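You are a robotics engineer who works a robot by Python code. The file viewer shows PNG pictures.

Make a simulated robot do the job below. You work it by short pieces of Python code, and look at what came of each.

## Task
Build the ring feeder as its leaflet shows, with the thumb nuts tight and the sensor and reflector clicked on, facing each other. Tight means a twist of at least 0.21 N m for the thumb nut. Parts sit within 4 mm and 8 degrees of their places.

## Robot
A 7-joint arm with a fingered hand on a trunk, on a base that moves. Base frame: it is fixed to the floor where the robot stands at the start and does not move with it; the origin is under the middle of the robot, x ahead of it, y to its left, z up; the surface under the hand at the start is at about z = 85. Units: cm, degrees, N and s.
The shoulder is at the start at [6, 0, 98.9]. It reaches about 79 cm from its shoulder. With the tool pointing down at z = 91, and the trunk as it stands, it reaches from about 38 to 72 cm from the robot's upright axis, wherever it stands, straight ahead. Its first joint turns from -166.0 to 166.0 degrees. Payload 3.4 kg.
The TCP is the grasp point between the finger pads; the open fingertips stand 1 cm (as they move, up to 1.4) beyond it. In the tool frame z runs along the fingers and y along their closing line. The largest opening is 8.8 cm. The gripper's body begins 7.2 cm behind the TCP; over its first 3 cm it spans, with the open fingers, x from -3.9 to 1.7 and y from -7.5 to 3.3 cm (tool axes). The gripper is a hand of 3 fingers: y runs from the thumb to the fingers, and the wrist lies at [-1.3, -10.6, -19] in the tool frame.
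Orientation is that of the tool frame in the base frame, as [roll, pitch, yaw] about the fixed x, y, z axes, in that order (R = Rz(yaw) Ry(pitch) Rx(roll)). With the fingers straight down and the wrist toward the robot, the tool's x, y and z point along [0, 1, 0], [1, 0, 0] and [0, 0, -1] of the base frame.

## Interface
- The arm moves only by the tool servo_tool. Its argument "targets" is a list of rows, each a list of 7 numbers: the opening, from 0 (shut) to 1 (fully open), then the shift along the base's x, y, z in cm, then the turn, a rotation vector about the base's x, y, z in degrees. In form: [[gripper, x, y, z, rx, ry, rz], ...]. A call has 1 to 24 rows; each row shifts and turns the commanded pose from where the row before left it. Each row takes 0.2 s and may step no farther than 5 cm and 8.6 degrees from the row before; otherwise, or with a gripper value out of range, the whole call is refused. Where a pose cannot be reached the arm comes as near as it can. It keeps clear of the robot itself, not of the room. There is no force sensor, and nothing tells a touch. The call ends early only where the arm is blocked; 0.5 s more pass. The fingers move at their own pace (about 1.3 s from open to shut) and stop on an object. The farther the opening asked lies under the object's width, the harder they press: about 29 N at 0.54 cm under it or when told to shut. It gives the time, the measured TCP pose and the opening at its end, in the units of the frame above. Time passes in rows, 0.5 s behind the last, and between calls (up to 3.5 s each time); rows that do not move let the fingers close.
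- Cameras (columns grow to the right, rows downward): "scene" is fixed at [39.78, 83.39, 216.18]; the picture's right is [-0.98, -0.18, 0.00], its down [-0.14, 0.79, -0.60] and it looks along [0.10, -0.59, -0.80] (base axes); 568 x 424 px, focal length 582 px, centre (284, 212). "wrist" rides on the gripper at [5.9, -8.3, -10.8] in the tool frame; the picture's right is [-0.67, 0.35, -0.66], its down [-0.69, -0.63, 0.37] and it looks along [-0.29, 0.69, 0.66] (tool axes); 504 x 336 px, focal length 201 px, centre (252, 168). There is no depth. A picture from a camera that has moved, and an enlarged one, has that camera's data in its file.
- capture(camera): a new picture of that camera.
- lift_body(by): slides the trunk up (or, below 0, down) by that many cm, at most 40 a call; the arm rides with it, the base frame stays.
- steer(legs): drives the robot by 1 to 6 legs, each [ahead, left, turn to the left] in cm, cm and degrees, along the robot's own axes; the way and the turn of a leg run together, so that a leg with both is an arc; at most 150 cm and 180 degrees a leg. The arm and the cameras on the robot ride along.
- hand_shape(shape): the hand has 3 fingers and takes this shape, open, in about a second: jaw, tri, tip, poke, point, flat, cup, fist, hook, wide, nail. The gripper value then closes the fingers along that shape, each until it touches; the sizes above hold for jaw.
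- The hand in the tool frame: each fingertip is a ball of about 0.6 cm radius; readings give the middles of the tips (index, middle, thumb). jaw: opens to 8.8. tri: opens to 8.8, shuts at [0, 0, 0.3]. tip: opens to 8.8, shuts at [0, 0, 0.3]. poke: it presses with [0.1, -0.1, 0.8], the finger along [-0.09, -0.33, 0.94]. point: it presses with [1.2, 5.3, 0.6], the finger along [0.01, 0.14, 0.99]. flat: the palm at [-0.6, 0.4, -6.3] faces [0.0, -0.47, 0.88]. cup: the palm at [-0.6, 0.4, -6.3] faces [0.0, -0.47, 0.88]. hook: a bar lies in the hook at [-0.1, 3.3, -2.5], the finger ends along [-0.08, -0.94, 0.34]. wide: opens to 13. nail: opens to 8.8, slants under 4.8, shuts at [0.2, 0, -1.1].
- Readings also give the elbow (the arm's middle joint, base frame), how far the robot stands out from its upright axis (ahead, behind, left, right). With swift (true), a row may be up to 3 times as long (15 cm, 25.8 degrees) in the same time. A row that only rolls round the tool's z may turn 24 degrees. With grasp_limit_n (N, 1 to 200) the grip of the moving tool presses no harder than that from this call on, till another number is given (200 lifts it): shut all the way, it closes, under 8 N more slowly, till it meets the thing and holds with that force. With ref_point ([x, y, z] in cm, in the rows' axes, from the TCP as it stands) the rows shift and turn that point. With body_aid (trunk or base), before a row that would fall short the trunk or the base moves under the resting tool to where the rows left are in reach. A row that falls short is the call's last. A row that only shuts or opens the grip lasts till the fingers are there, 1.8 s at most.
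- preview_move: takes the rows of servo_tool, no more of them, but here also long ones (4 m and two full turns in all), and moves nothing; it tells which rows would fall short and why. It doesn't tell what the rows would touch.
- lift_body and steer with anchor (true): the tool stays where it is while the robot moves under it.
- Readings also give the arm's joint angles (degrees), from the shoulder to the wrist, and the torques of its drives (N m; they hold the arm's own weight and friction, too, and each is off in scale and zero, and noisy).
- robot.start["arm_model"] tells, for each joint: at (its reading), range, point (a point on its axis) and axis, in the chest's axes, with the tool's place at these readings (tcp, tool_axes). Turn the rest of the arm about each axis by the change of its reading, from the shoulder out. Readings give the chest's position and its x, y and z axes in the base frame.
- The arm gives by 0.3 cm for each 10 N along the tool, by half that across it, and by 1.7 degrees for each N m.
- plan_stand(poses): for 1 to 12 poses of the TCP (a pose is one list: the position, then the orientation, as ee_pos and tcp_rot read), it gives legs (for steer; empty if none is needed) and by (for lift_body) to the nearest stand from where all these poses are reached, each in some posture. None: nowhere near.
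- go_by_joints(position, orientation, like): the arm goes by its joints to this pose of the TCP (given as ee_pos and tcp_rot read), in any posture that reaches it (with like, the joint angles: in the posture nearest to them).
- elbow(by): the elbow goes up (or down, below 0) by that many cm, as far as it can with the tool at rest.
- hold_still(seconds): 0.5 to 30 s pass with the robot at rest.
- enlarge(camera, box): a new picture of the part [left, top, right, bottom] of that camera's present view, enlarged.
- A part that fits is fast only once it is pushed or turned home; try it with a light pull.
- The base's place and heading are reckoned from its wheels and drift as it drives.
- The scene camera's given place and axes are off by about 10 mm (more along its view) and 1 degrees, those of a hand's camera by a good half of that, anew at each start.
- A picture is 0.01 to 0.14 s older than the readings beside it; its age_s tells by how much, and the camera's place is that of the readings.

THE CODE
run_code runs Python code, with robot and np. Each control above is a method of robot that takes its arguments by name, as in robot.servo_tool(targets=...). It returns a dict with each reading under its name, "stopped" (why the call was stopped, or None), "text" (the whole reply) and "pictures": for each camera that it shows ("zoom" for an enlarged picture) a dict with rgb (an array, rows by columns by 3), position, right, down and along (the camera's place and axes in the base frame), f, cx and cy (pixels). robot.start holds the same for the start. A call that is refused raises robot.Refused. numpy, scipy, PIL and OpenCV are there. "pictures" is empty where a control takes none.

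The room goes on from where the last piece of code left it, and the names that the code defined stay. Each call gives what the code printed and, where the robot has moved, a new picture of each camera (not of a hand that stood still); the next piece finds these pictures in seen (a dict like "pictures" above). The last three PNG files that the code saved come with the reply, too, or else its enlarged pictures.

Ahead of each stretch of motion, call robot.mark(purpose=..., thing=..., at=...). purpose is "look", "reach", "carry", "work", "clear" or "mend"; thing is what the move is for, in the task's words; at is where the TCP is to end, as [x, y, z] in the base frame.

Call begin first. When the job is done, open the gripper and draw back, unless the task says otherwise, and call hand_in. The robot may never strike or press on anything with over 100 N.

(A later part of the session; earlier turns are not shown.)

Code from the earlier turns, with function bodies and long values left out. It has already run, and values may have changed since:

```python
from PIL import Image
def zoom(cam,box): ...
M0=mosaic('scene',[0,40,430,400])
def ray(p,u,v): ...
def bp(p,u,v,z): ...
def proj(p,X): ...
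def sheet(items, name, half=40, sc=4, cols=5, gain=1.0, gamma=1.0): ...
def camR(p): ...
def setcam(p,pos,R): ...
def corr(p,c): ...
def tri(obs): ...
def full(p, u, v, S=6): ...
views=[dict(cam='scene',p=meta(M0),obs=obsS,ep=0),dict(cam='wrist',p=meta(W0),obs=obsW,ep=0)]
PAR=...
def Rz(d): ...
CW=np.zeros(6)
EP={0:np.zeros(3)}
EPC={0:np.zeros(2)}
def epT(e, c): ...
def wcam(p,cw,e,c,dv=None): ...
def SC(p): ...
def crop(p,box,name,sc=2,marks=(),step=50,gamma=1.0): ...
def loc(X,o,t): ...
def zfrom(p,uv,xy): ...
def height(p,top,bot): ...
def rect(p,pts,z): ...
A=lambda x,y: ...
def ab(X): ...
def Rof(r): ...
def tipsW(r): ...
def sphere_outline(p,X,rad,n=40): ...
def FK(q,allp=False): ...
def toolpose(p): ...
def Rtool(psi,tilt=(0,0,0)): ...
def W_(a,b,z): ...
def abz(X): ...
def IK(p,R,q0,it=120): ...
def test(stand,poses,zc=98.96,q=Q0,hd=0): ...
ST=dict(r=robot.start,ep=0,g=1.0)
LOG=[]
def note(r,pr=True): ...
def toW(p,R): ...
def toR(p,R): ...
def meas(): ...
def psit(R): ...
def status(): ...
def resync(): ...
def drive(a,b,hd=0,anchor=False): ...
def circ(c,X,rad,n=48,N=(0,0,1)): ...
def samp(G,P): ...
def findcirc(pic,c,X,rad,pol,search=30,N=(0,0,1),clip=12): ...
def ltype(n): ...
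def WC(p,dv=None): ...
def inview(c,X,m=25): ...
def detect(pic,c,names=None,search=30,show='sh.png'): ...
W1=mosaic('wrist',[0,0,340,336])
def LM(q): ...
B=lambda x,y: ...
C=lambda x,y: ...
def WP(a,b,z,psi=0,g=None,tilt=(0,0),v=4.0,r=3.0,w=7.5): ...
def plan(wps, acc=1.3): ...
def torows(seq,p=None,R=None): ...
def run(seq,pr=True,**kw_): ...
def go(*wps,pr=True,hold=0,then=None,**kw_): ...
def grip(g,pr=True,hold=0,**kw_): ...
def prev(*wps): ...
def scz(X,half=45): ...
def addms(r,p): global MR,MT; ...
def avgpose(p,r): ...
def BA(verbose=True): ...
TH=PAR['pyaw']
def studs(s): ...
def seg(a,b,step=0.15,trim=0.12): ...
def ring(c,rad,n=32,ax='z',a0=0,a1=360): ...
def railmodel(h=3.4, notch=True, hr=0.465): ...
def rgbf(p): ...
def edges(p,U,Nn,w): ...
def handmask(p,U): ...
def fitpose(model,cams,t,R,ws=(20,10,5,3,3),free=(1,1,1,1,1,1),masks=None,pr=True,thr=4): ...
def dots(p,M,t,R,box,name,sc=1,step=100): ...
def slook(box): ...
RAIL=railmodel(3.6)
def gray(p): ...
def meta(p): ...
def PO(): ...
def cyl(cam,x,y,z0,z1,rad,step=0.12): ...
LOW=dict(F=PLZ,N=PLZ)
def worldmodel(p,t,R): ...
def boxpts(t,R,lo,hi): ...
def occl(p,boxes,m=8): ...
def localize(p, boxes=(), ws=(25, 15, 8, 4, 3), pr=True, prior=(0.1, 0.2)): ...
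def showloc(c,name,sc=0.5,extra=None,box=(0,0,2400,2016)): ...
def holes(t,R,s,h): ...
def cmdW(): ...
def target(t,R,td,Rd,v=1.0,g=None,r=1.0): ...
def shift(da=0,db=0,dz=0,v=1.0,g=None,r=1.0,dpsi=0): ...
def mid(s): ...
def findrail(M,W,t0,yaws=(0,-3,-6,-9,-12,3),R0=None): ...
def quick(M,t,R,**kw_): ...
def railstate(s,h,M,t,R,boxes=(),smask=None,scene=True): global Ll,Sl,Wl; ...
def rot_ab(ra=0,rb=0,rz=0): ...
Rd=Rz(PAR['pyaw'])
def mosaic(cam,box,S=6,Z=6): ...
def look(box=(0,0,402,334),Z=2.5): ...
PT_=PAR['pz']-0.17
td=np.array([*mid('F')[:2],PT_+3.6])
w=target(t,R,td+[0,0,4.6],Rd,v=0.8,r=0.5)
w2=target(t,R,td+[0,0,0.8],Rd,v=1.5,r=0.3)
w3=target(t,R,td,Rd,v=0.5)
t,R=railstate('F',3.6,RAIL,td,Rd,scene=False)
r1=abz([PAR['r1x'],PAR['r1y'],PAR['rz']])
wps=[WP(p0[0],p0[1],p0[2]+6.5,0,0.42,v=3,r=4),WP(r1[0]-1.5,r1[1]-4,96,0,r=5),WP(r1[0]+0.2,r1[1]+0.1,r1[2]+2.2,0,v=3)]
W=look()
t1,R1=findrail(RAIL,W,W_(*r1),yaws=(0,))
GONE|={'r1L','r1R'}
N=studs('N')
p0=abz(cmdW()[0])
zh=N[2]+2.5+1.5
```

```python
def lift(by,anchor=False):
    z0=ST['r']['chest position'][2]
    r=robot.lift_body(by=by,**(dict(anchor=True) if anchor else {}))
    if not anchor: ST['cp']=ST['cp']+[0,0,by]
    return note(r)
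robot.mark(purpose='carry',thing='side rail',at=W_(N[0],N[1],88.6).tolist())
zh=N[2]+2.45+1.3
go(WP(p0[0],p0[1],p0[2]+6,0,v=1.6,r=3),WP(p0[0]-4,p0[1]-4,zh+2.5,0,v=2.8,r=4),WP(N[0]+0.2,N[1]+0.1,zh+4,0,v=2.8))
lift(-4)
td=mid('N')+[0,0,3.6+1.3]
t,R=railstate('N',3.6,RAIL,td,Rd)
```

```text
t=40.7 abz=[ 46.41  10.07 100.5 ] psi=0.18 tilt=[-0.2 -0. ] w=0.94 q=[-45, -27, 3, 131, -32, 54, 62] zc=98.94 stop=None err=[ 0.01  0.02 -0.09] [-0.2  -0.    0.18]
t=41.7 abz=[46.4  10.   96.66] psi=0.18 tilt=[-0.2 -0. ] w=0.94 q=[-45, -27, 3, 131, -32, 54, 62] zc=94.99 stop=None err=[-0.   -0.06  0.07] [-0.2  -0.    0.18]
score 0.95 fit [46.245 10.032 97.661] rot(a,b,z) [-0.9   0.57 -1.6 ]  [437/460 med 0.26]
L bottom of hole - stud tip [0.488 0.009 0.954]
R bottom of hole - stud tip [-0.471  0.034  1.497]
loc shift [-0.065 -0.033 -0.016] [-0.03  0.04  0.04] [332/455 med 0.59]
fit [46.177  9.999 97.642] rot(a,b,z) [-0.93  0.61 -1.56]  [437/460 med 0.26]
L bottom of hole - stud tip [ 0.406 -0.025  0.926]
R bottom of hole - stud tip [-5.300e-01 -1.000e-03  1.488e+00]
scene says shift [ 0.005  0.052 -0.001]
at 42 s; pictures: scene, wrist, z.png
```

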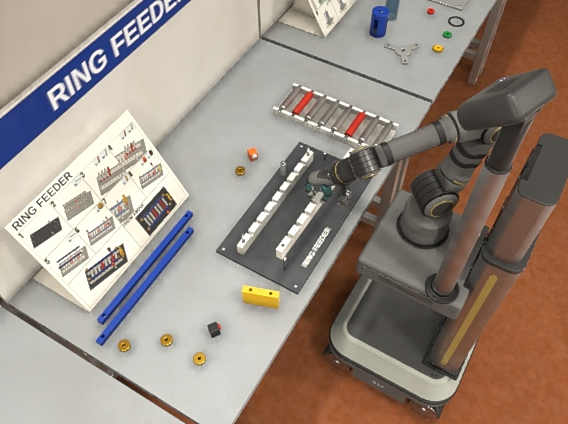

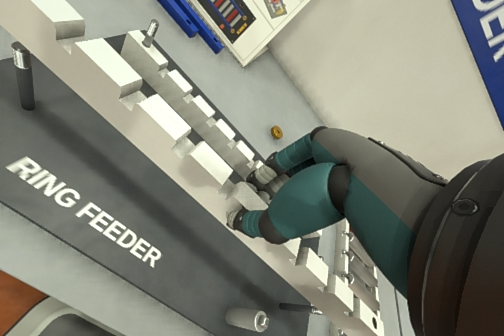

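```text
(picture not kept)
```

```python
Rd1=rot_ab(-1.0)@Rd
td=mid('N')+[0,0,3.6+0.7]
w=target(t,R,td,Rd1,v=0.2);w['w']=0.4
go(w,hold=1)
t,R=railstate('N',3.6,RAIL,td,Rd1)
```

```text
t=43.1 abz=[46.43  9.9  96.12] psi=1.48 tilt=[-0.09 -0.4 ] w=0.86 q=[-45, -28, 3, 132, -32, 52, 61] zc=95.02 stop=None err=[ 0.   -0.11  0.04] [-0.03  0.2  -0.09]
score 0.96 fit [46.184  9.852 97.07 ] rot(a,b,z) [-1.06  0.11  1.32]  [465/483 med 0.27]
L bottom of hole - stud tip [-0.419 -0.18   0.318]
R bottom of hole - stud tip [ 0.374 -0.157  0.952]
loc shift [-0.038  0.054 -0.098] [ 0.06 -0.14  0.06] [322/422 med 0.60]
fit [46.177  9.927 96.986] rot(a,b,z) [-0.99 -0.03  1.38]  [465/483 med 0.27]
L bottom of hole - stud tip [-0.435 -0.102  0.253]
R bottom of hole - stud tip [ 0.394 -0.079  0.85 ]
scene says shift [ 0.005  0.04  -0.001]
at 43 s; pictures: scene, wrist, z.png
```

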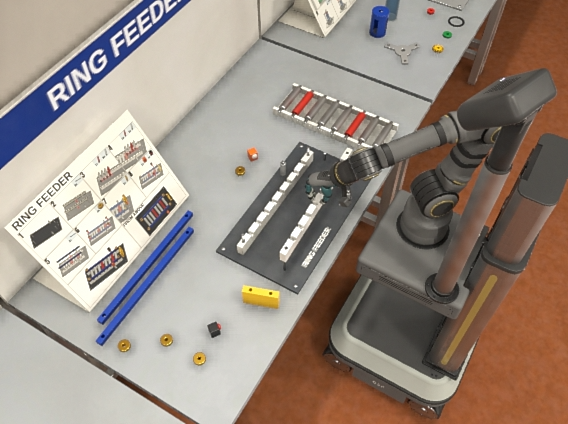

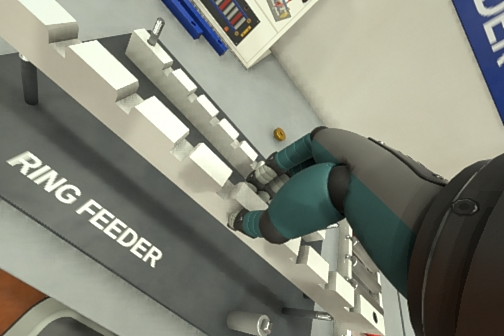

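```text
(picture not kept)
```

```python
go(shift(0.43,0.08,0.0,v=0.2),hold=1)
t,R=railstate('N',3.6,RAIL,t+Rz(TH)@[0.43,0.08,0],R)
```

```text
t=44.6 abz=[46.76 10.18 96.01] psi=1.48 tilt=[-0.09 -0.3 ] w=0.86 q=[-45, -27, 3, 132, -32, 52, 61] zc=95.02 stop=None err=[-0.11  0.09 -0.07] [-0.03  0.3  -0.09]
score 0.95 fit [46.587 10.109 96.962] rot(a,b,z) [-0.96  0.26  1.03]  [455/476 med 0.27]
L bottom of hole - stud tip [0.063 0.085 0.239]
R bottom of hole - stud tip [0.68  0.102 0.815]
loc shift [-0.069 -0.055 -0.053] [ 0.09 -0.17  0.01] [366/465 med 0.62]
fit [46.548 10.071 96.926] rot(a,b,z) [-0.88  0.09  1.03]  [455/476 med 0.27]
L bottom of hole - stud tip [0.034 0.053 0.228]
R bottom of hole - stud tip [0.652 0.07  0.753]
scene says shift [ 0.008  0.018 -0.   ]
at 45 s; pictures: scene, wrist, z.png
```

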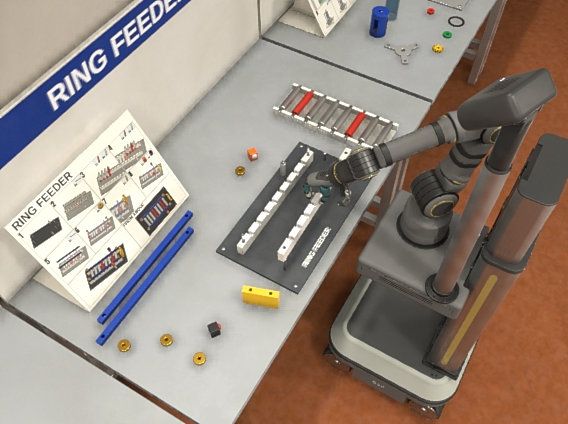

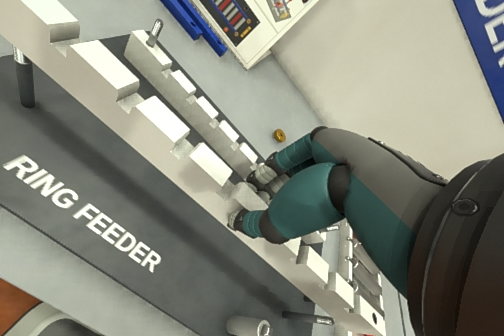

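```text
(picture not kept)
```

```python
d1=Rz(TH)@[-0.03,-0.05,-0.54]
td=mid('N')+[0,0,t[2]-0.56-mid('N')[2]]
Rp=rot_ab(-1.1)@Rd
w=target(t,R,td,Rp,v=0.2);w['w']=0.6
go(shift(-0.03,-0.05,-0.54,v=0.35,r=0),w)
t,R=railstate('N',3.6,RAIL,td,Rp)
```

```text
t=45.7 abz=[46.5   9.93 95.49] psi=0.88 tilt=[-0.49 -0.71] w=0.86 q=[-44, -27, 4, 133, -33, 52, 63] zc=95.02 stop=None err=[-0.02 -0.04 -0.03] [-0.19 -0.01  0.34]
score 0.95 fit [46.343  9.943 96.401] rot(a,b,z) [-1.56 -0.01  0.34]  [460/476 med 0.28]
L bottom of hole - stud tip [ 0.044 -0.121 -0.502]
R bottom of hole - stud tip [ 0.245 -0.1    0.436]
loc shift [-0.129  0.03  -0.057] [-0.02 -0.09  0.07] [281/397 med 0.60]
fit [46.236  9.979 96.36 ] rot(a,b,z) [-1.58 -0.11  0.4 ]  [460/476 med 0.28]
L bottom of hole - stud tip [-0.077 -0.086 -0.549]
R bottom of hole - stud tip [ 0.164 -0.064  0.402]
scene says shift [ 0.041  0.073 -0.002]
at 46 s; pictures: scene, wrist, z.png
```

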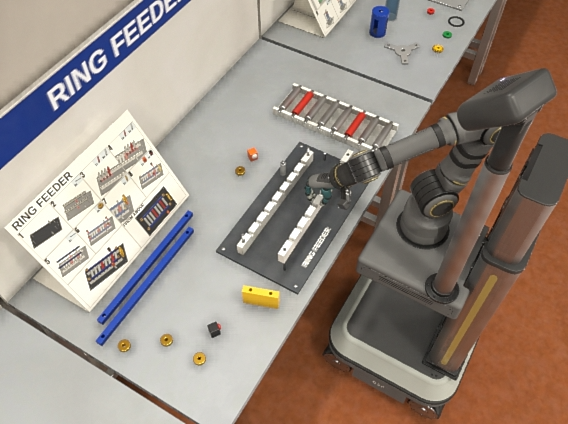

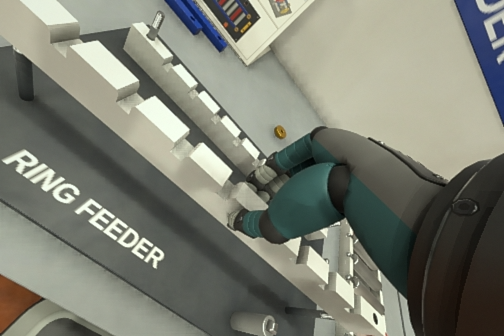

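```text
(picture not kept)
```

```python
go(shift(-0.12,0.03,-0.08,v=0.1,r=0.05),shift(-0.12,0.03,-1.1,v=0.4))
t,R=railstate('N',3.6,RAIL,t-[0,0,1.1],R,scene=False)
```

```text
t=47.1 abz=[46.45 10.08 94.38] psi=0.88 tilt=[-0.59 -0.81] w=0.9 q=[-44, -26, 4, 135, -34, 50, 64] zc=95.02 stop=None err=[ 0.06  0.08 -0.04] [-0.29 -0.11  0.34]
score 0.97 fit [46.281 10.066 95.289] rot(a,b,z) [-1.45  0.2  -0.28]  [454/466 med 0.25]
L bottom of hole - stud tip [ 0.153  0.011 -1.581]
R bottom of hole - stud tip [-0.016  0.03  -0.71 ]
loc shift [-0.122 -0.078  0.011] [ 0.   -0.15  0.11] [256/365 med 0.73]
fit [46.196 10.007 95.321] rot(a,b,z) [-1.45  0.06 -0.17]  [454/466 med 0.25]
L bottom of hole - stud tip [ 0.044 -0.048 -1.547]
R bottom of hole - stud tip [-0.058 -0.029 -0.679]
at 47 s; pictures: scene, wrist, z.png
```

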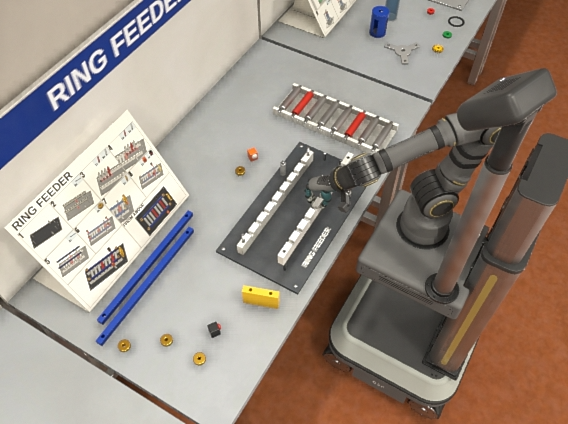

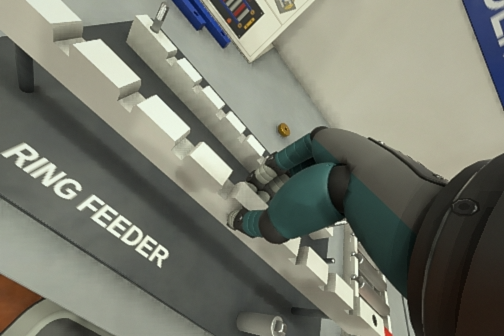

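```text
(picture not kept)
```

```python
td=np.array([*mid('N')[:2],PT_+3.6]);
go(target(t,R,td+[0,0,4.6],Rd,v=0.8,r=0.5),target(t,R,td+[0,0,0.8],Rd,v=1.5,r=0.3),target(t,R,td,Rd,v=0.5))
t,R=railstate('N',3.6,RAIL,td,Rd,scene=False);print(td[2])
RP=dict(r=1.2,l=5.2,ar=0.35,al=7.0)
def rollermodel(p,t,R,q=None):
    # axis along the object's y
    q=q or RP;cam=R.T@(p['position']-t);E=[]
    d=-cam[[0,2]];D=np.linalg.norm(d);d=d/D;n=np.array([-d[1],d[0]])
    for rad,spans in ((q['r'],[(-q['l']+0.2,q['l']-0.2)]),(q['ar'],[(q['l']+0.1,q['al']-0.15),(-q['al']+0.15,-q['l']-0.1)])):
        for s in (-1,1):
            x=-d*rad**2/D+s*n*rad*np.sqrt(1-(rad/D)**2)
            for y0,y1 in spans: E.append(seg((x[0],y0,x[1]),(x[0],y1,x[1]),0.15,0))
    a0=np.degrees(np.arctan2(-d[1],-d[0]))
    for s in (-1,1):
        E.append(ring((0,s*q['l'],0),q['r']-0.03,20,'y',a0-70,a0+70));E.append(ring((0,s*q['al'],0),q['ar']-0.04,10,'y',a0-70,a0+70))
    return np.vstack(E)
W1c=wcam(views[2]['p'],CW,EP[1],EPC[1],views[2]['dv'])|dict(rgb=W1['rgb'],nom=1);S0=SC(M0);S0.pop('_g',None)
KO=np.array([PAR['kx'],PAR['ky'],PAR['kz']]);KR=Rz(PAR['kt'])
def rack(i): return KO+KR@[-16.1+4.6*i,0,-0.55]
tk,Rk=fitpose(rollermodel,[W1c,S0],rack(2),KR,ws=(10,5,3),free=(1,1,1,1,0,1));print(KR.T@(tk-KO))
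dots(W1c,rollermodel(W1c,tk,Rk),tk,Rk,np.array([640,760,1100,1160]),'a.png',sc=2.6,step=50)
```

```text
t=48.6 abz=[46.33 10.   88.67] psi=0.88 tilt=[ 0.91 -0.59] w=0.9 q=[-40, -23, 7, 143, -39, 38, 74] zc=95.02 stop=None err=[-0.07  0.03 -0.1 ] [-0.24  0.16  0.17]
score 0.93 fit [46.159  9.973 89.644] rot(a,b,z) [-0.04  0.4  -0.12]  [436/467 med 0.28]
L bottom of hole - stud tip [-0.03   0.012 -6.803]
R bottom of hole - stud tip [-0.101  0.02  -6.781]
loc shift [ 0.087  0.618 -0.355] [-0.39 -0.58 -0.8 ] [109/138 med 0.82]
fit [46.269 10.399 89.415] rot(a,b,z) [-0.42 -0.17 -0.93]  [436/467 med 0.28]
L bottom of hole - stud tip [ 0.358  0.412 -7.147]
R bottom of hole - stud tip [-0.198  0.425 -6.895]
89.66434369894338
fit [ 53.036 -27.096  86.999] rot(a,b,z) [-0.18 -0.   -0.12]  [197/238 med 0.53] [109/238 med 0.74]
[-6.85027497e+00 -4.86766108e-04 -4.34679616e-01]
at 49 s; pictures: scene, wrist, z.png, a.png
```

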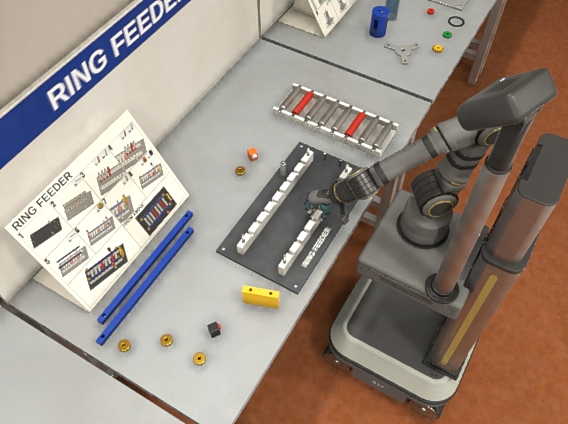

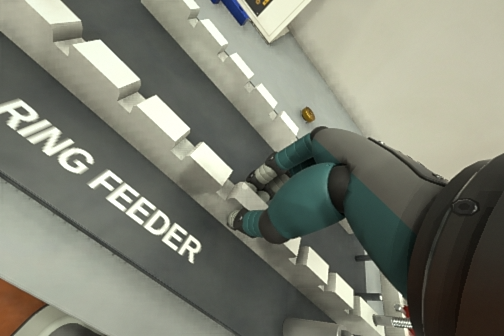

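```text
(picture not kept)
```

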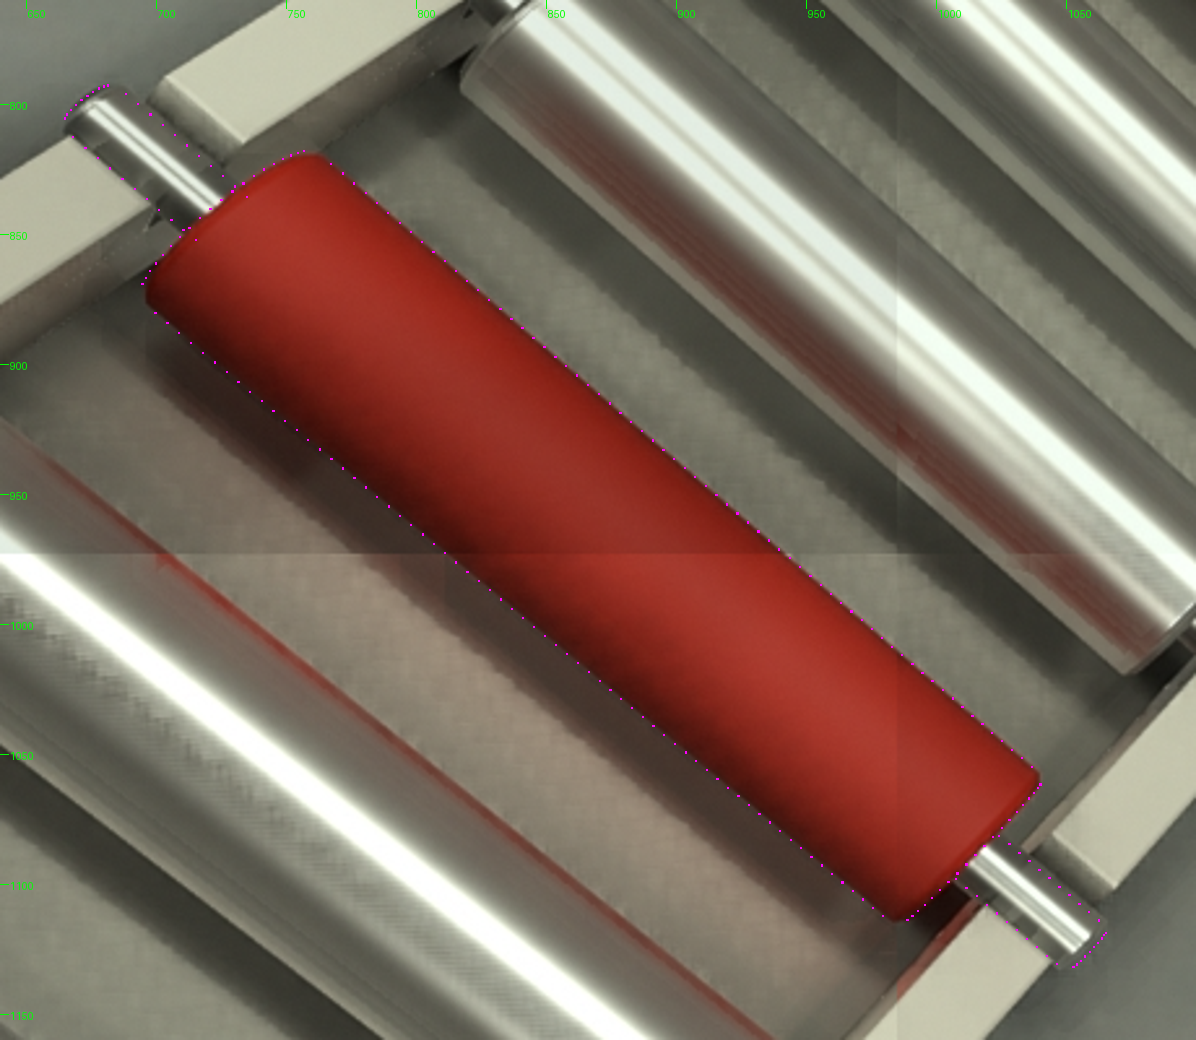

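```python
def tipsWorld():
    p,R=toW(*meas());return p+np.array(ST['r']['fingertips'])@R.T
T=tipsWorld();print(ST['r']['fingertips'],[abz(x).round(2) for x in T])
Z=scz(cmdW()[0]);Zc=SC(Z)
c1=crop(Zc,[190,110,380,280],None,sc=4,step=50,marks=[sphere_outline(Zc,x,0.6) for x in T])
Wz=look((210,160,292,250),Z=6)
c2=crop(Wz,[0,0,492,540],None,sc=1.3,step=50,marks=[sphere_outline(Wz,x,0.6) for x in T])
im=Image.new('RGB',(760+640,702));im.paste(c1,(0,0));im.paste(c2,(760,0));im.save('a.png')
```

```text
[[0.36, 0.96, 0.37], [-0.85, 0.99, 0.3], [0.05, -1.39, 0.35]] [array([47.29, 10.38, 88.32]), array([47.34,  9.17, 88.37]), array([44.94, 10.04, 88.31])]
at 49 s; pictures: a.png
```

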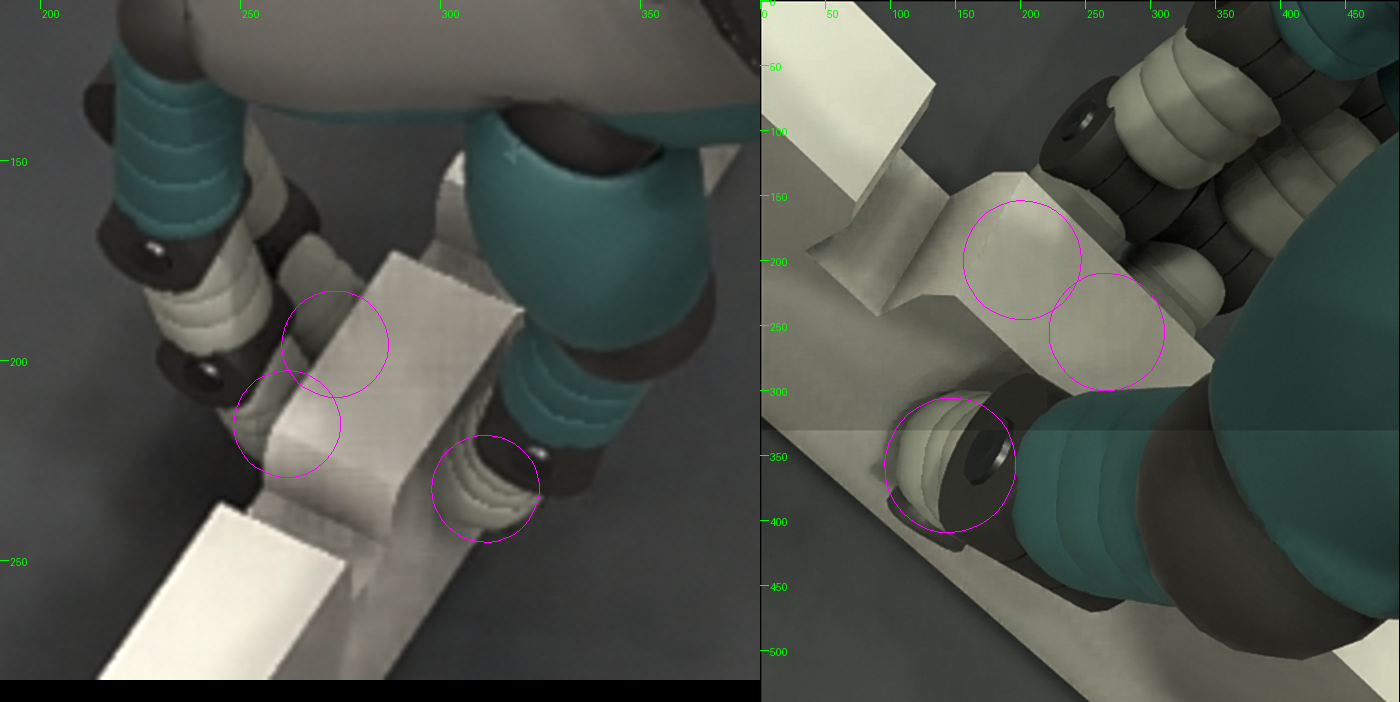

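```python
RK=[]
for i in range(8):
    tk,Rk=fitpose(rollermodel,[W1c,S0],rack(i)+[0,0,0.11],KR,ws=(8,4,3),free=(1,1,0,0,0,1));RK.append(tk)
# rails in place, from the scene camera and the fits above
NB=(studs('F')+studs('N'))/2;print(NB)
ZN=PT_+3.6-0.9+0.35
def notch(j): return np.array([NB[0],NB[1]+14-4*j,ZN])
p0=abz(cmdW()[0]);k0=abz(RK[0])
wps=[WP(p0[0],p0[1],95.8,0,0.38,v=3,r=4),WP(k0[0]+0.5,k0[1]+10,96.5,0,r=6),WP(k0[0]+0.15,k0[1]+0.1,91.5,0,r=2.5),WP(k0[0]+0.15,k0[1]+0.1,k0[2]+0.2,0,v=1.8)]
n0=notch(0)
prev(*wps)
prev(*wps,WP(k0[0]+0.15,k0[1]+0.1,95,0),WP(n0[0],n0[1]-10,96,70),WP(n0[0],n0[1],89,90))
```

```text
fit [ 43.803 -27.106  86.994] rot(a,b,z) [0.   0.   0.06]  [181/238 med 0.61] [138/238 med 0.47]
fit [ 48.42  -27.109  86.994] rot(a,b,z) [ 0.    0.   -0.01]  [182/238 med 0.43] [173/238 med 0.51]
fit [ 53.039 -27.095  86.994] rot(a,b,z) [ 0.    0.   -0.05]  [200/238 med 0.52] [108/238 med 0.74]
fit [ 57.618 -27.111  86.994] rot(a,b,z) [0.   0.   0.15]  [172/238 med 0.99] [162/238 med 0.38]
fit [ 62.242 -27.117  86.994] rot(a,b,z) [ 0.    0.   -0.15]  [181/238 med 0.65] [116/238 med 0.68]
fit [ 66.824 -27.115  86.994] rot(a,b,z) [0.   0.   0.08]  [176/238 med 0.97] [179/238 med 0.26]
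fit [ 71.435 -27.094  86.994] rot(a,b,z) [ 0.    0.   -0.09]  [182/238 med 0.78] [184/238 med 0.47]
fit [ 76.09  -27.118  86.994] rot(a,b,z) [ 0.    0.   -0.28]  [175/238 med 0.40] [118/238 med 0.72]
[52.3962567   9.95460994 92.83540144]
16 rows; would fall short: row 16 (row 16: the arm would meet the robot's body; short by 0.6 cm and 0.0 degrees; another posture of the arm reaches the last pose; with body_aid the robot looks for a place from which the rows are in reach)
fingertips at the last pose, as now bent (base frame): [[32.4, -40.6, 86.7], [31.9, -41.8, 86.8], [30.0, -40.1, 86.8]]
31 rows; every row is in reach
fingertips at the last pose, as now bent (base frame): [[57.0, 5.2, 88.5], [58.3, 4.8, 88.6], [56.6, 2.9, 88.6]]
at 49 s; pictures: scene, wrist
```

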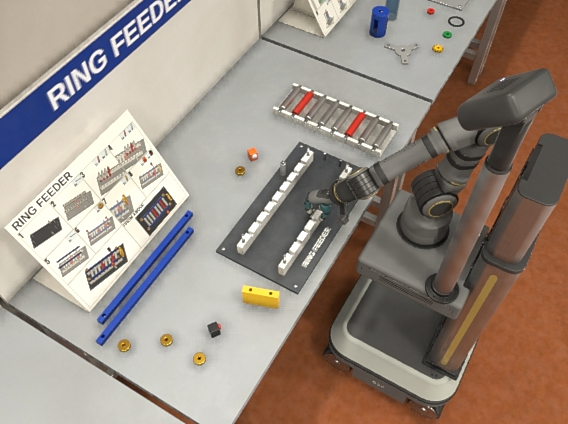

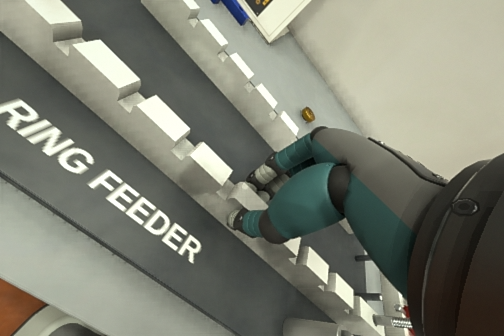

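```python
for bow in (50,54):
    wps=[WP(p0[0],p0[1],95.8,0,0.38,v=3,r=4),WP(bow,-8,98,0,r=12),WP(k0[0]+0.15,k0[1]+0.1,93,0,r=4),WP(k0[0]+0.15,k0[1]+0.1,k0[2]+0.2,0,v=1.8)]
    prev(*wps)
print(ST['r']['elbow'],ST['r']['robot x, y, heading'],abz(toW(np.array([*ST['r']['robot x, y, heading'][:2],0]),np.eye(3))[0]))
Image.new('RGB',(8,8)).save('z.png')
```

```text
16 rows; would fall short: row 16 (row 16: the arm would meet the robot's body; short by 0.5 cm and 0.0 degrees; another posture of the arm reaches the last pose; with body_aid the robot looks for a place from which the rows are in reach)
fingertips at the last pose, as now bent (base frame): [[32.4, -40.6, 86.7], [32.0, -41.8, 86.8], [30.0, -40.1, 86.8]]
17 rows; would fall short: row 17 (row 17: the arm would meet the robot's body; short by 0.4 cm and 0.0 degrees; another posture of the arm reaches the last pose; with body_aid the robot looks for a place from which the rows are in reach)
fingertips at the last pose, as now bent (base frame): [[32.4, -40.6, 86.7], [31.9, -41.8, 86.8], [30.0, -40.1, 86.8]]
[9.88, -16.95, 120.19] [11.2, -12.58, -20.7] [15.3095176  -7.74296393  0.        ]
at 49 s; pictures: scene, wrist, z.png
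```

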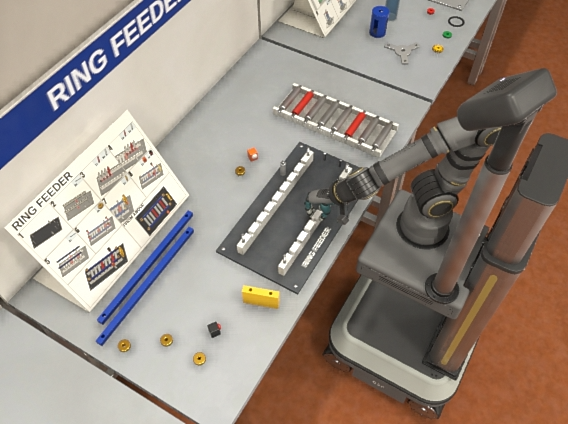

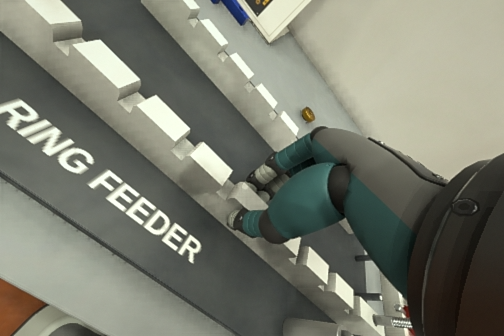

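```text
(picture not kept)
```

```python
for tl in (4,7):
    wps=[WP(p0[0],p0[1],95.8,0,0.38,v=3,r=4),WP(50,-8,97.5,0,r=12),WP(k0[0]+0.15,k0[1]+0.1,93,0,tilt=(0,tl),r=4),WP(k0[0]+0.15,k0[1]+0.1,k0[2]-0.5,0,tilt=(0,tl),v=1.8)]
    prev(*wps)
Image.new('RGB',(8,8)).save('z.png')
```

```text
17 rows; every row is in reach
fingertips at the last pose, as now bent (base frame): [[32.4, -40.6, 86.0], [31.9, -41.8, 86.1], [30.0, -40.1, 86.2]]
17 rows; every row is in reach
fingertips at the last pose, as now bent (base frame): [[32.3, -40.6, 85.9], [31.9, -41.8, 86.0], [30.0, -40.1, 86.3]]
at 49 s; pictures: scene, wrist, z.png
```

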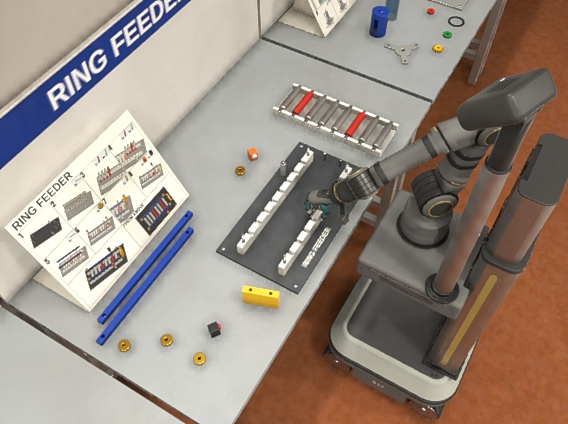

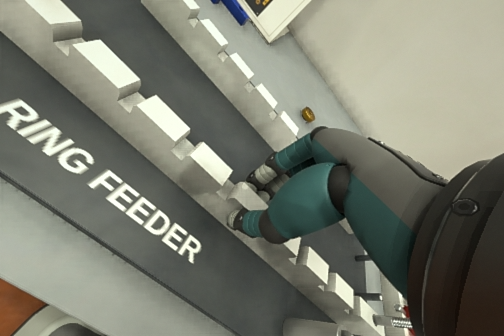

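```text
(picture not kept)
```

```python
LOW['N']=3.6
robot.mark(purpose='clear',thing='side rail',at=(cmdW()[0]+[0,0,4]).tolist())
grip(0.36,pr=False)
robot.mark(purpose='reach',thing='steel roller',at=RK[0].tolist())
tl=4
go(WP(p0[0],p0[1],95.8,0,0.38,v=3,r=4),WP(50,-8,97.5,0,r=12),WP(k0[0]+0.15,k0[1]+0.1,93,0,tilt=(0,tl),r=3),WP(k0[0]+0.15,k0[1]+0.1,k0[2]+0.2,0,tilt=(0,tl),v=1.6))
print(ST['r']['fingertips'])
W=look();tk,Rk=fitpose(rollermodel,[W],RK[0],KR,ws=(20,10,4,3),free=(1,1,1,0,0,1))
dots(W,rollermodel(W,tk,Rk),tk,Rk,np.array([800,600,2200,1900]),'a.png',sc=0.7)
```

```text
t=54.2 abz=[ 43.81 -27.09  87.26] psi=-0.22 tilt=[-0.09  3.5 ] w=2.9 q=[-38, -76, -65, 139, -63, 61, 1] zc=95.13 stop=None err=[-0.14 -0.09  0.07] [-0.1  -0.5  -0.22]
[[0.47, 2.35, 0.39], [-0.94, 1.76, 0.2], [0.03, -2.37, 0.33]]
fit [ 43.88  -27.138  86.953] rot(a,b,z) [0.   0.   0.22]  [84/145 med 0.70]
at 54 s; pictures: scene, wrist, a.png
```

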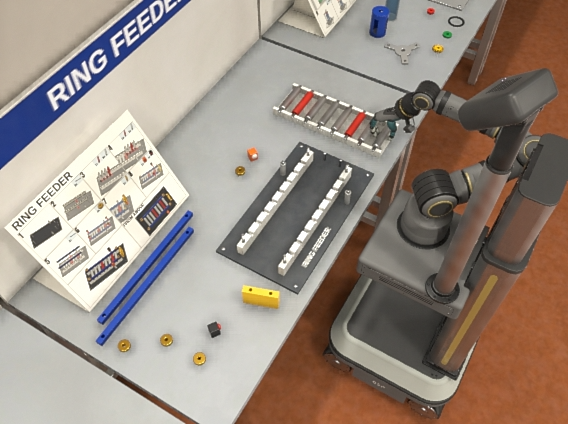

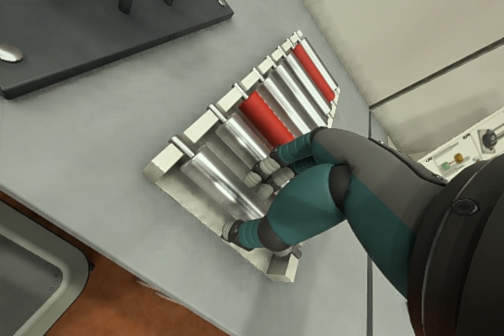

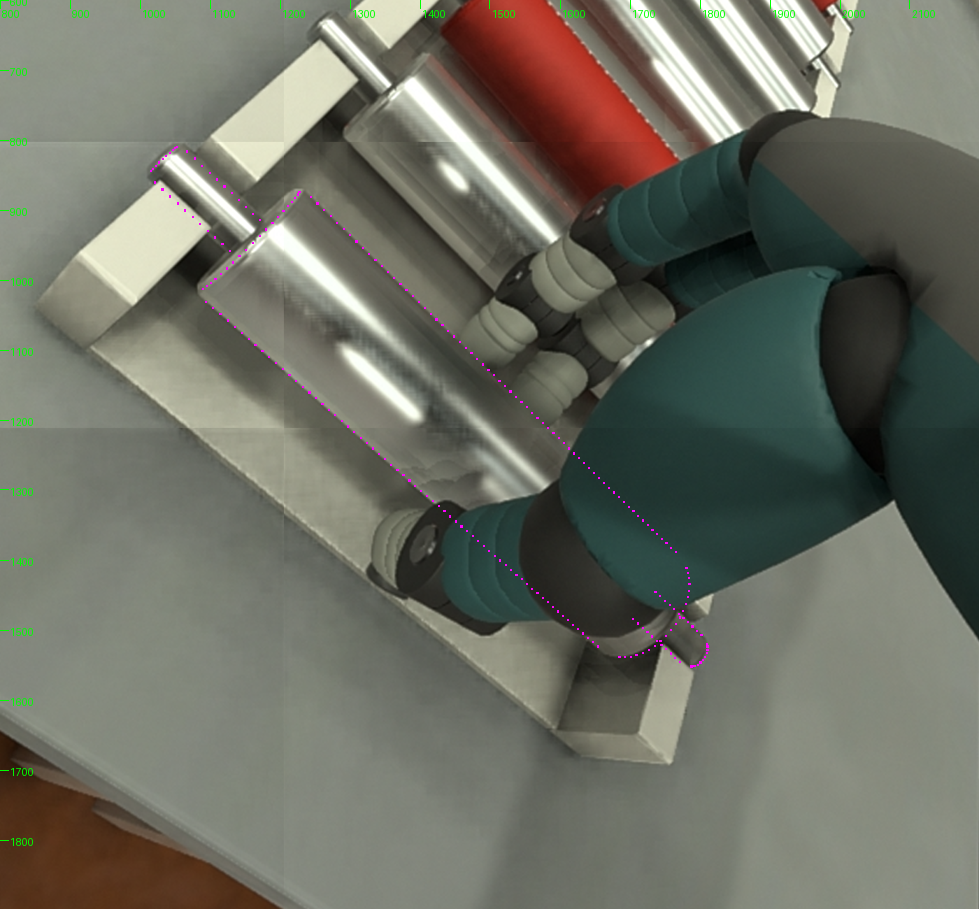

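```python
T=tipsWorld();Z=scz(cmdW()[0]);Zc=SC(Z)
c1=crop(Zc,[170,90,400,290],None,sc=4,step=50,marks=[sphere_outline(Zc,x,0.6) for x in T])
Wz=look((225,140,309,215),Z=6)
c2=crop(Wz,[0,0,504,450],None,sc=1.7,step=50,marks=[sphere_outline(Wz,x,0.6) for x in T])
im=Image.new('RGB',(920+857,800));im.paste(c1,(0,0));im.paste(c2,(920,0));im.save('a.png')
print([(l['time_s'],l['width'],l['fingertips']) for l in LOG[-3:]])
```

```text
[(48.6, 0.9, [[0.36, 0.96, 0.37], [-0.85, 0.99, 0.3], [0.05, -1.39, 0.35]]), (50.2, 2.83, [[0.43, 2.19, 0.31], [-0.99, 2.2, 0.34], [0.03, -2.37, 0.33]]), (54.2, 2.9, [[0.47, 2.35, 0.39], [-0.94, 1.76, 0.2], [0.03, -2.37, 0.33]])]
at 54 s; pictures: a.png
```

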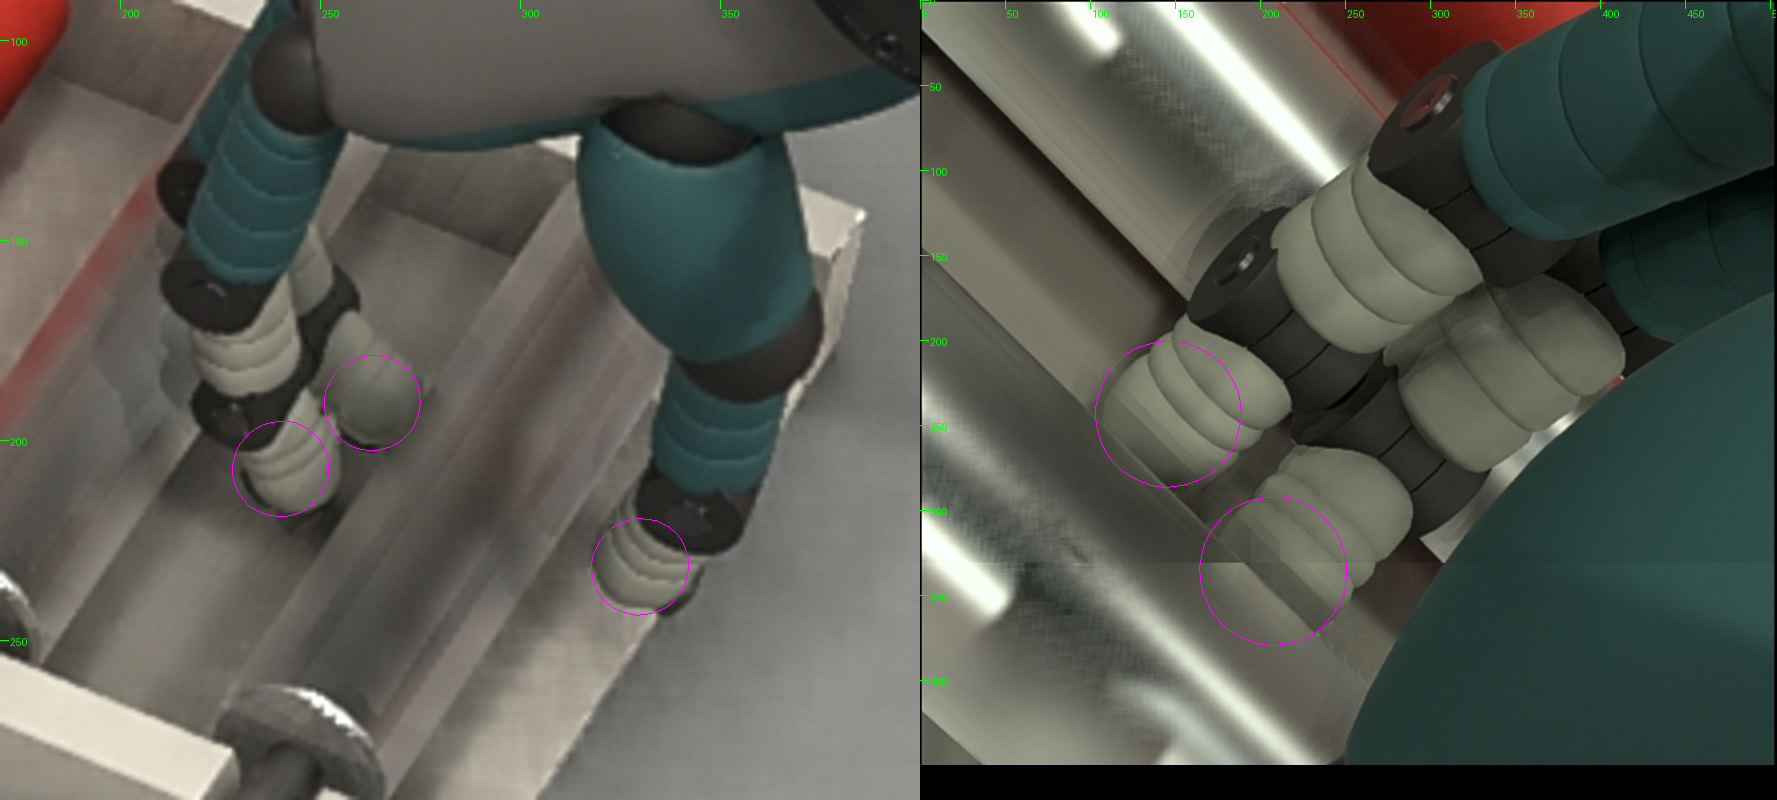

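```python
grip(0.0,hold=1,grasp_limit_n=12);print(ST['r']['fingertips'])
robot.mark(purpose='carry',thing='steel roller',at=W_(*n0).tolist())
wps=[WP(k0[0]+0.15,k0[1]+0.1,92.5,0,tilt=(0,4),v=1.8,r=2.5),WP(k0[0]+5,k0[1]+9,97,20,tilt=(2,0),r=8),WP(n0[0]-0.1,n0[1]-6,96.5,85,tilt=(10,0),r=5),WP(n0[0]-0.1,n0[1]+0.15,n0[2]+2.6,90,tilt=(10,0),v=2.5)]
prev(*wps)
```

```text
t=55.7 abz=[ 43.99 -27.07  87.29] psi=-0.12 tilt=[0.11 3.8 ] w=2.0 q=[-38, -76, -66, 139, -63, 61, 2] zc=94.97 stop=None err=[ 0.04 -0.06  0.1 ] [ 0.1  -0.2  -0.12]
[[0.55, 1.48, 0.31], [-1.0, 1.54, 0.35], [0.02, -1.62, 0.25]]
19 rows; every row is in reach
fingertips at the last pose, as now bent (base frame): [[57.1, 6.0, 91.6], [58.5, 5.4, 91.6], [56.5, 2.9, 91.2]]
at 56 s; pictures: scene, wrist
```

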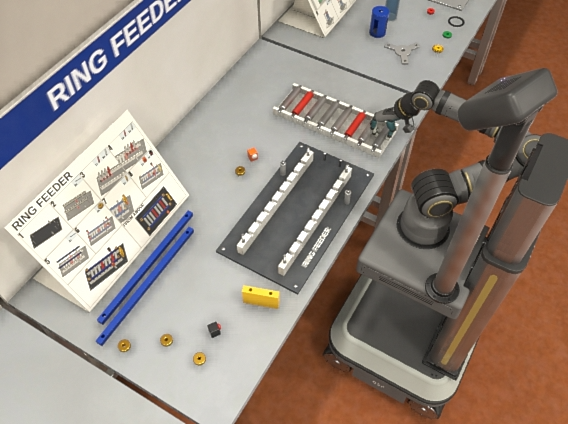

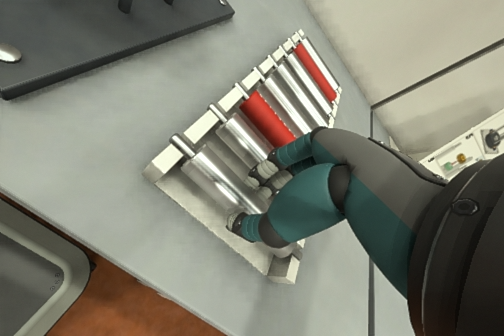

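```python
TL=18
def carry_roller(i,j,tl0):
    kk=abz(cmdW()[0]);n=notch(j)
    return [WP(kk[0],kk[1],92.5,0,tilt=(0,tl0),v=1.8,r=2.5),WP(kk[0]+0.45*(n[0]-kk[0]),kk[1]+min(9,0.35*(n[1]-kk[1])),96.8,25,tilt=(2,0),r=8),WP(n[0]-0.1,n[1]-min(5,0.15*(n[1]-kk[1])),96,88,tilt=(TL-2,0),r=4),WP(n[0]-0.1,n[1]+0.05,n[2]+2.6,90,tilt=(TL,0),v=2.5)]
go(*carry_roller(0,0,4))
W=look();print(ST['r']['fingertips'])
def pairmodel(dF=(0,0),dN=(0,0)):
    A=railmodel(3.6);A=A[A[:,2]>-0.01]
    return np.vstack([A+[6.2+dF[0],dF[1],0,0,0,0],A+[-6.2+dN[0],dN[1],0,0,0,0]])
PAIR=pairmodel();PC=W_(NB[0],NB[1],PT_+3.6)
pt,Rt=toW(*toolpose(W['nom']))
tr=pt+Rt@[-0.1,-0.05,0.22];Rr=Rz(TH+90)
tr,Rr=fitpose(rollermodel,[W],tr,Rr,ws=(25,15,8,4,3),free=(1,1,1,1,0,1))
rb=boxpts(tr,Rr,(-1.2,-7,-1.2),(1.2,7,1.2))
tp,Rp=fitpose(PAIR,[W],PC,Rd,ws=(20,10,4,3),masks=[occl(W,[rb])]);print(abz(PC))
X=np.vstack([PAIR[:,:3]@Rp.T+tp,rollermodel(W,tr,Rr)[:,:3]@Rr.T+tr]);X=X[(X-W['position'])@W['along']>2]
dots(W,X,np.zeros(3),np.eye(3),np.array([0,0,2400,2000]),'a.png',sc=0.6,step=200)
```

```text
t=60.0 abz=[52.25 24.05 91.62] psi=89.88 tilt=[17.9  -0.04] w=1.89 q=[-139, -61, -84, 112, -33, 34, -35] zc=94.8 stop=None err=[-0.05  0.05 -0.09] [-0.1  -0.   -0.12]
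[[0.55, 1.48, 0.31], [-0.92, 1.5, 0.35], [-0.05, -1.75, 0.26]]
fit [52.365 24.036 91.383] rot(a,b,z) [-0.49 -0.48 90.06]  [89/151 med 0.95]
fit [52.508  9.912 89.544] rot(a,b,z) [ 0.17 -0.07  0.12]  [124/148 med 0.54]
[52.3962567   9.95460994 89.6643437 ]
at 60 s; pictures: scene, wrist, a.png
```

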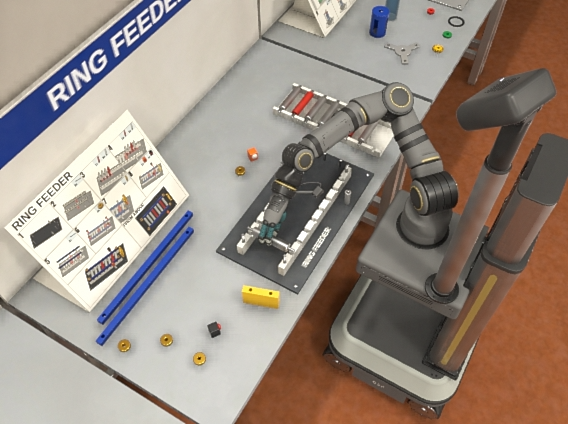

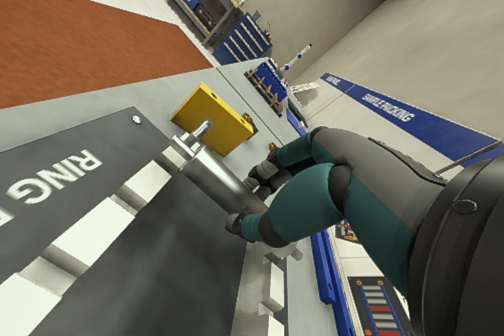

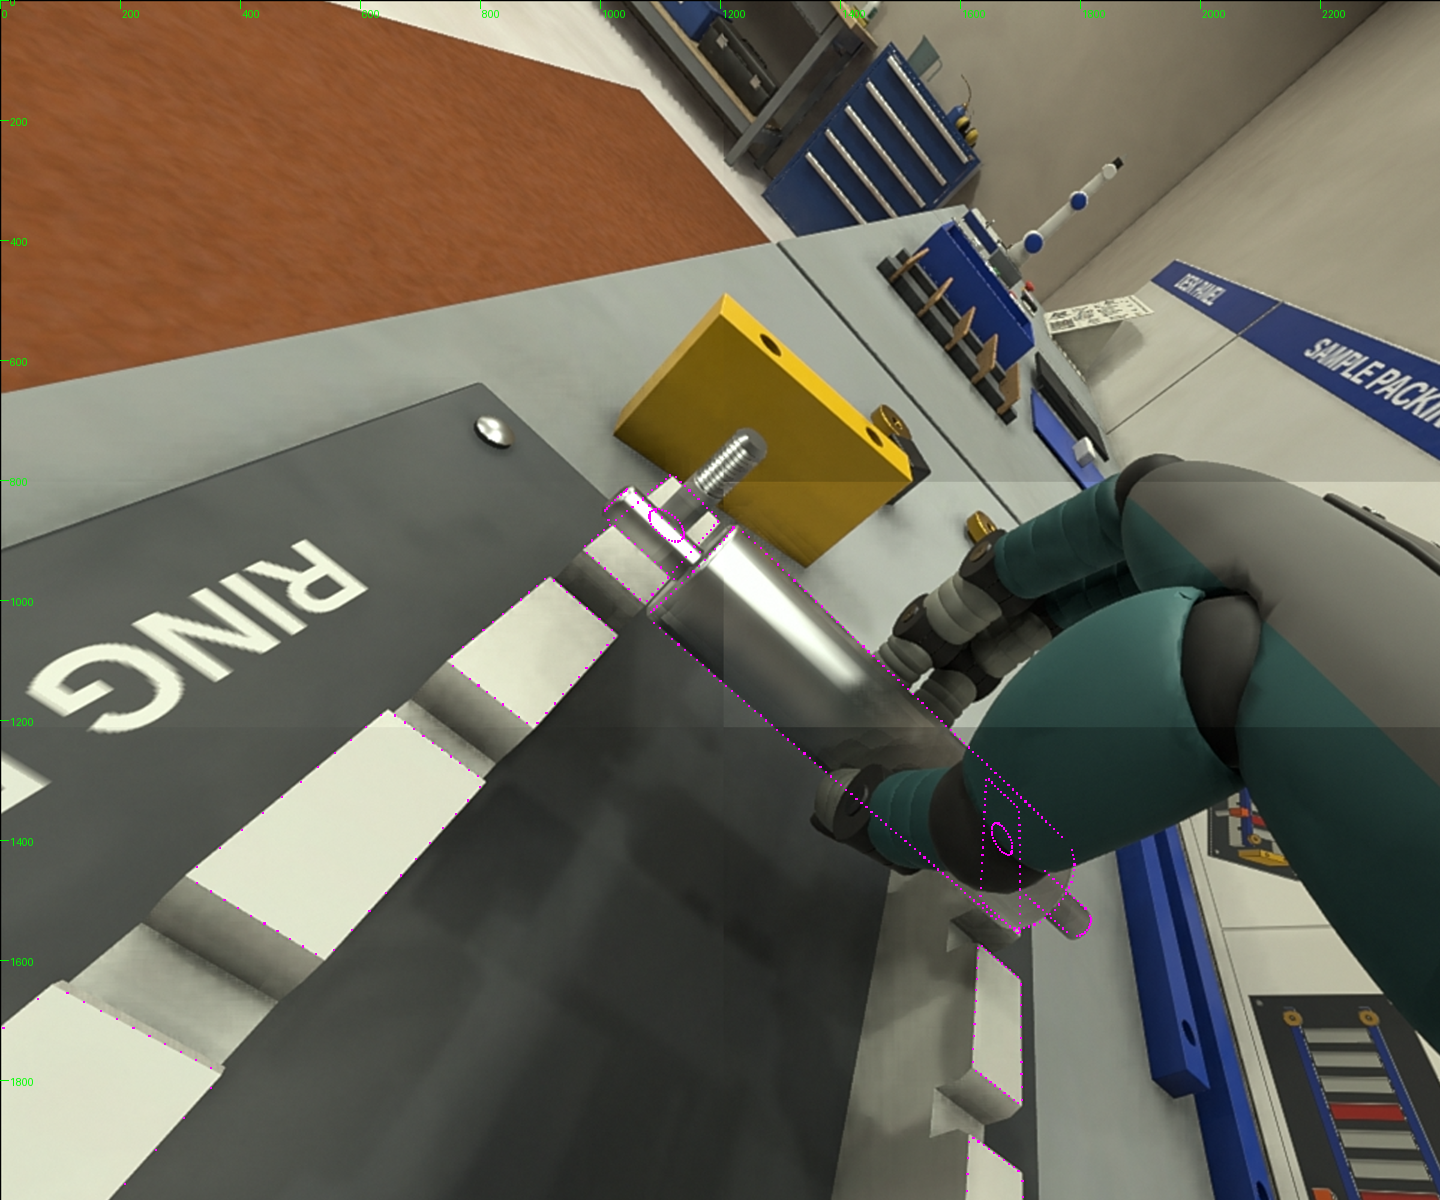

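```python
SB=SC(robot.start['pictures']['scene'])
def sview(X,hw=45,hh=35):
    u=proj(SB,X);return slook([int(u[0])-hw,int(u[1])-hh,int(u[0])+hw,int(u[1])+hh])
Sv=sview(W_(*n0))
for s,a_ in (('F',6.2),('N',-6.2)):
    c0=PC+Rd@[a_,0,0];ts,Rs=fitpose(RAIL[RAIL[:,2]>-0.01],[Sv],c0,Rd,ws=(8,5,3),free=(1,1,0,0,0,0),masks=[occl(Sv,[rb],2)]);print(s,(Rd.T@(ts-c0)).round(3))
def relstate(j,tr,Rr,show=True):
    W=look();tr,Rr=fitpose(rollermodel,[W],tr,Rr,ws=(25,15,8,4,3),free=(1,1,1,1,0,1),pr=False)
    rb=boxpts(tr,Rr,(-1.2,-7,-1.2),(1.2,7,1.2))
    others=[boxpts(W_(*notch(i)),Rz(TH+90),(-1.2,-7,-1.2),(1.2,7,1.2)) for i in range(j)]
    tp,Rp=fitpose(PAIR,[W],PC,Rd,ws=(20,10,4,3),masks=[occl(W,[rb]+others)])
    D=Rd@Rp.T;t2=PC+D@(tr-tp);R2=D@Rr
    Sv=sview(t2);t3,R3=fitpose(rollermodel,[Sv],t2,R2,ws=(9,6,3),free=(1,1,0,0,0,1),masks=[lambda M,U:np.abs(M[:,1])>2.2],pr=False)
    for nm,t_,R_ in (('wrist',t2,R2),('scene',t3,R3)):
        ax=Rz(-TH)@R_[:,1];print(nm,'roller - notch',(abz(t_)-notch(j)).round(3),'yaw %.2f pitch %.2f'%(np.degrees(-ax[1]),np.degrees(-ax[2])))
    if show:
        c1=dots(W,rollermodel(W,tr,Rr),tr,Rr,np.array([900,700,2000,1700]),None,sc=0.6,step=200);c2=dots(Sv,rollermodel(Sv,t3,R3),t3,R3,np.array([70,50,470,380]),None,sc=1.8)
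        im=Image.new('RGB',(660+720,600));im.paste(c1,(0,0));im.paste(c2,(660,0));im.save('a.png')
    else: Image.new('RGB',(8,8)).save('z.png')
    return t2,R2,t3,R3
t2,R2,t3,R3=relstate(0,tr,Rr)
```

```text
fit [58.592 10.021 89.664] rot(a,b,z) [0. 0. 0.]  [105/141 med 0.28]
F [-0.004  0.067  0.   ]
fit [46.195  9.978 89.664] rot(a,b,z) [0. 0. 0.]  [166/187 med 0.28]
N [-0.001  0.024  0.   ]
fit [52.509  9.912 89.543] rot(a,b,z) [ 0.17 -0.06  0.12]  [125/148 med 0.55]
wrist roller - notch [-0.111  0.13   2.346] yaw -0.06 pitch 0.55
scene roller - notch [-0.137  0.057  2.346] yaw -0.11 pitch 0.55
at 60 s; pictures: a.png
```

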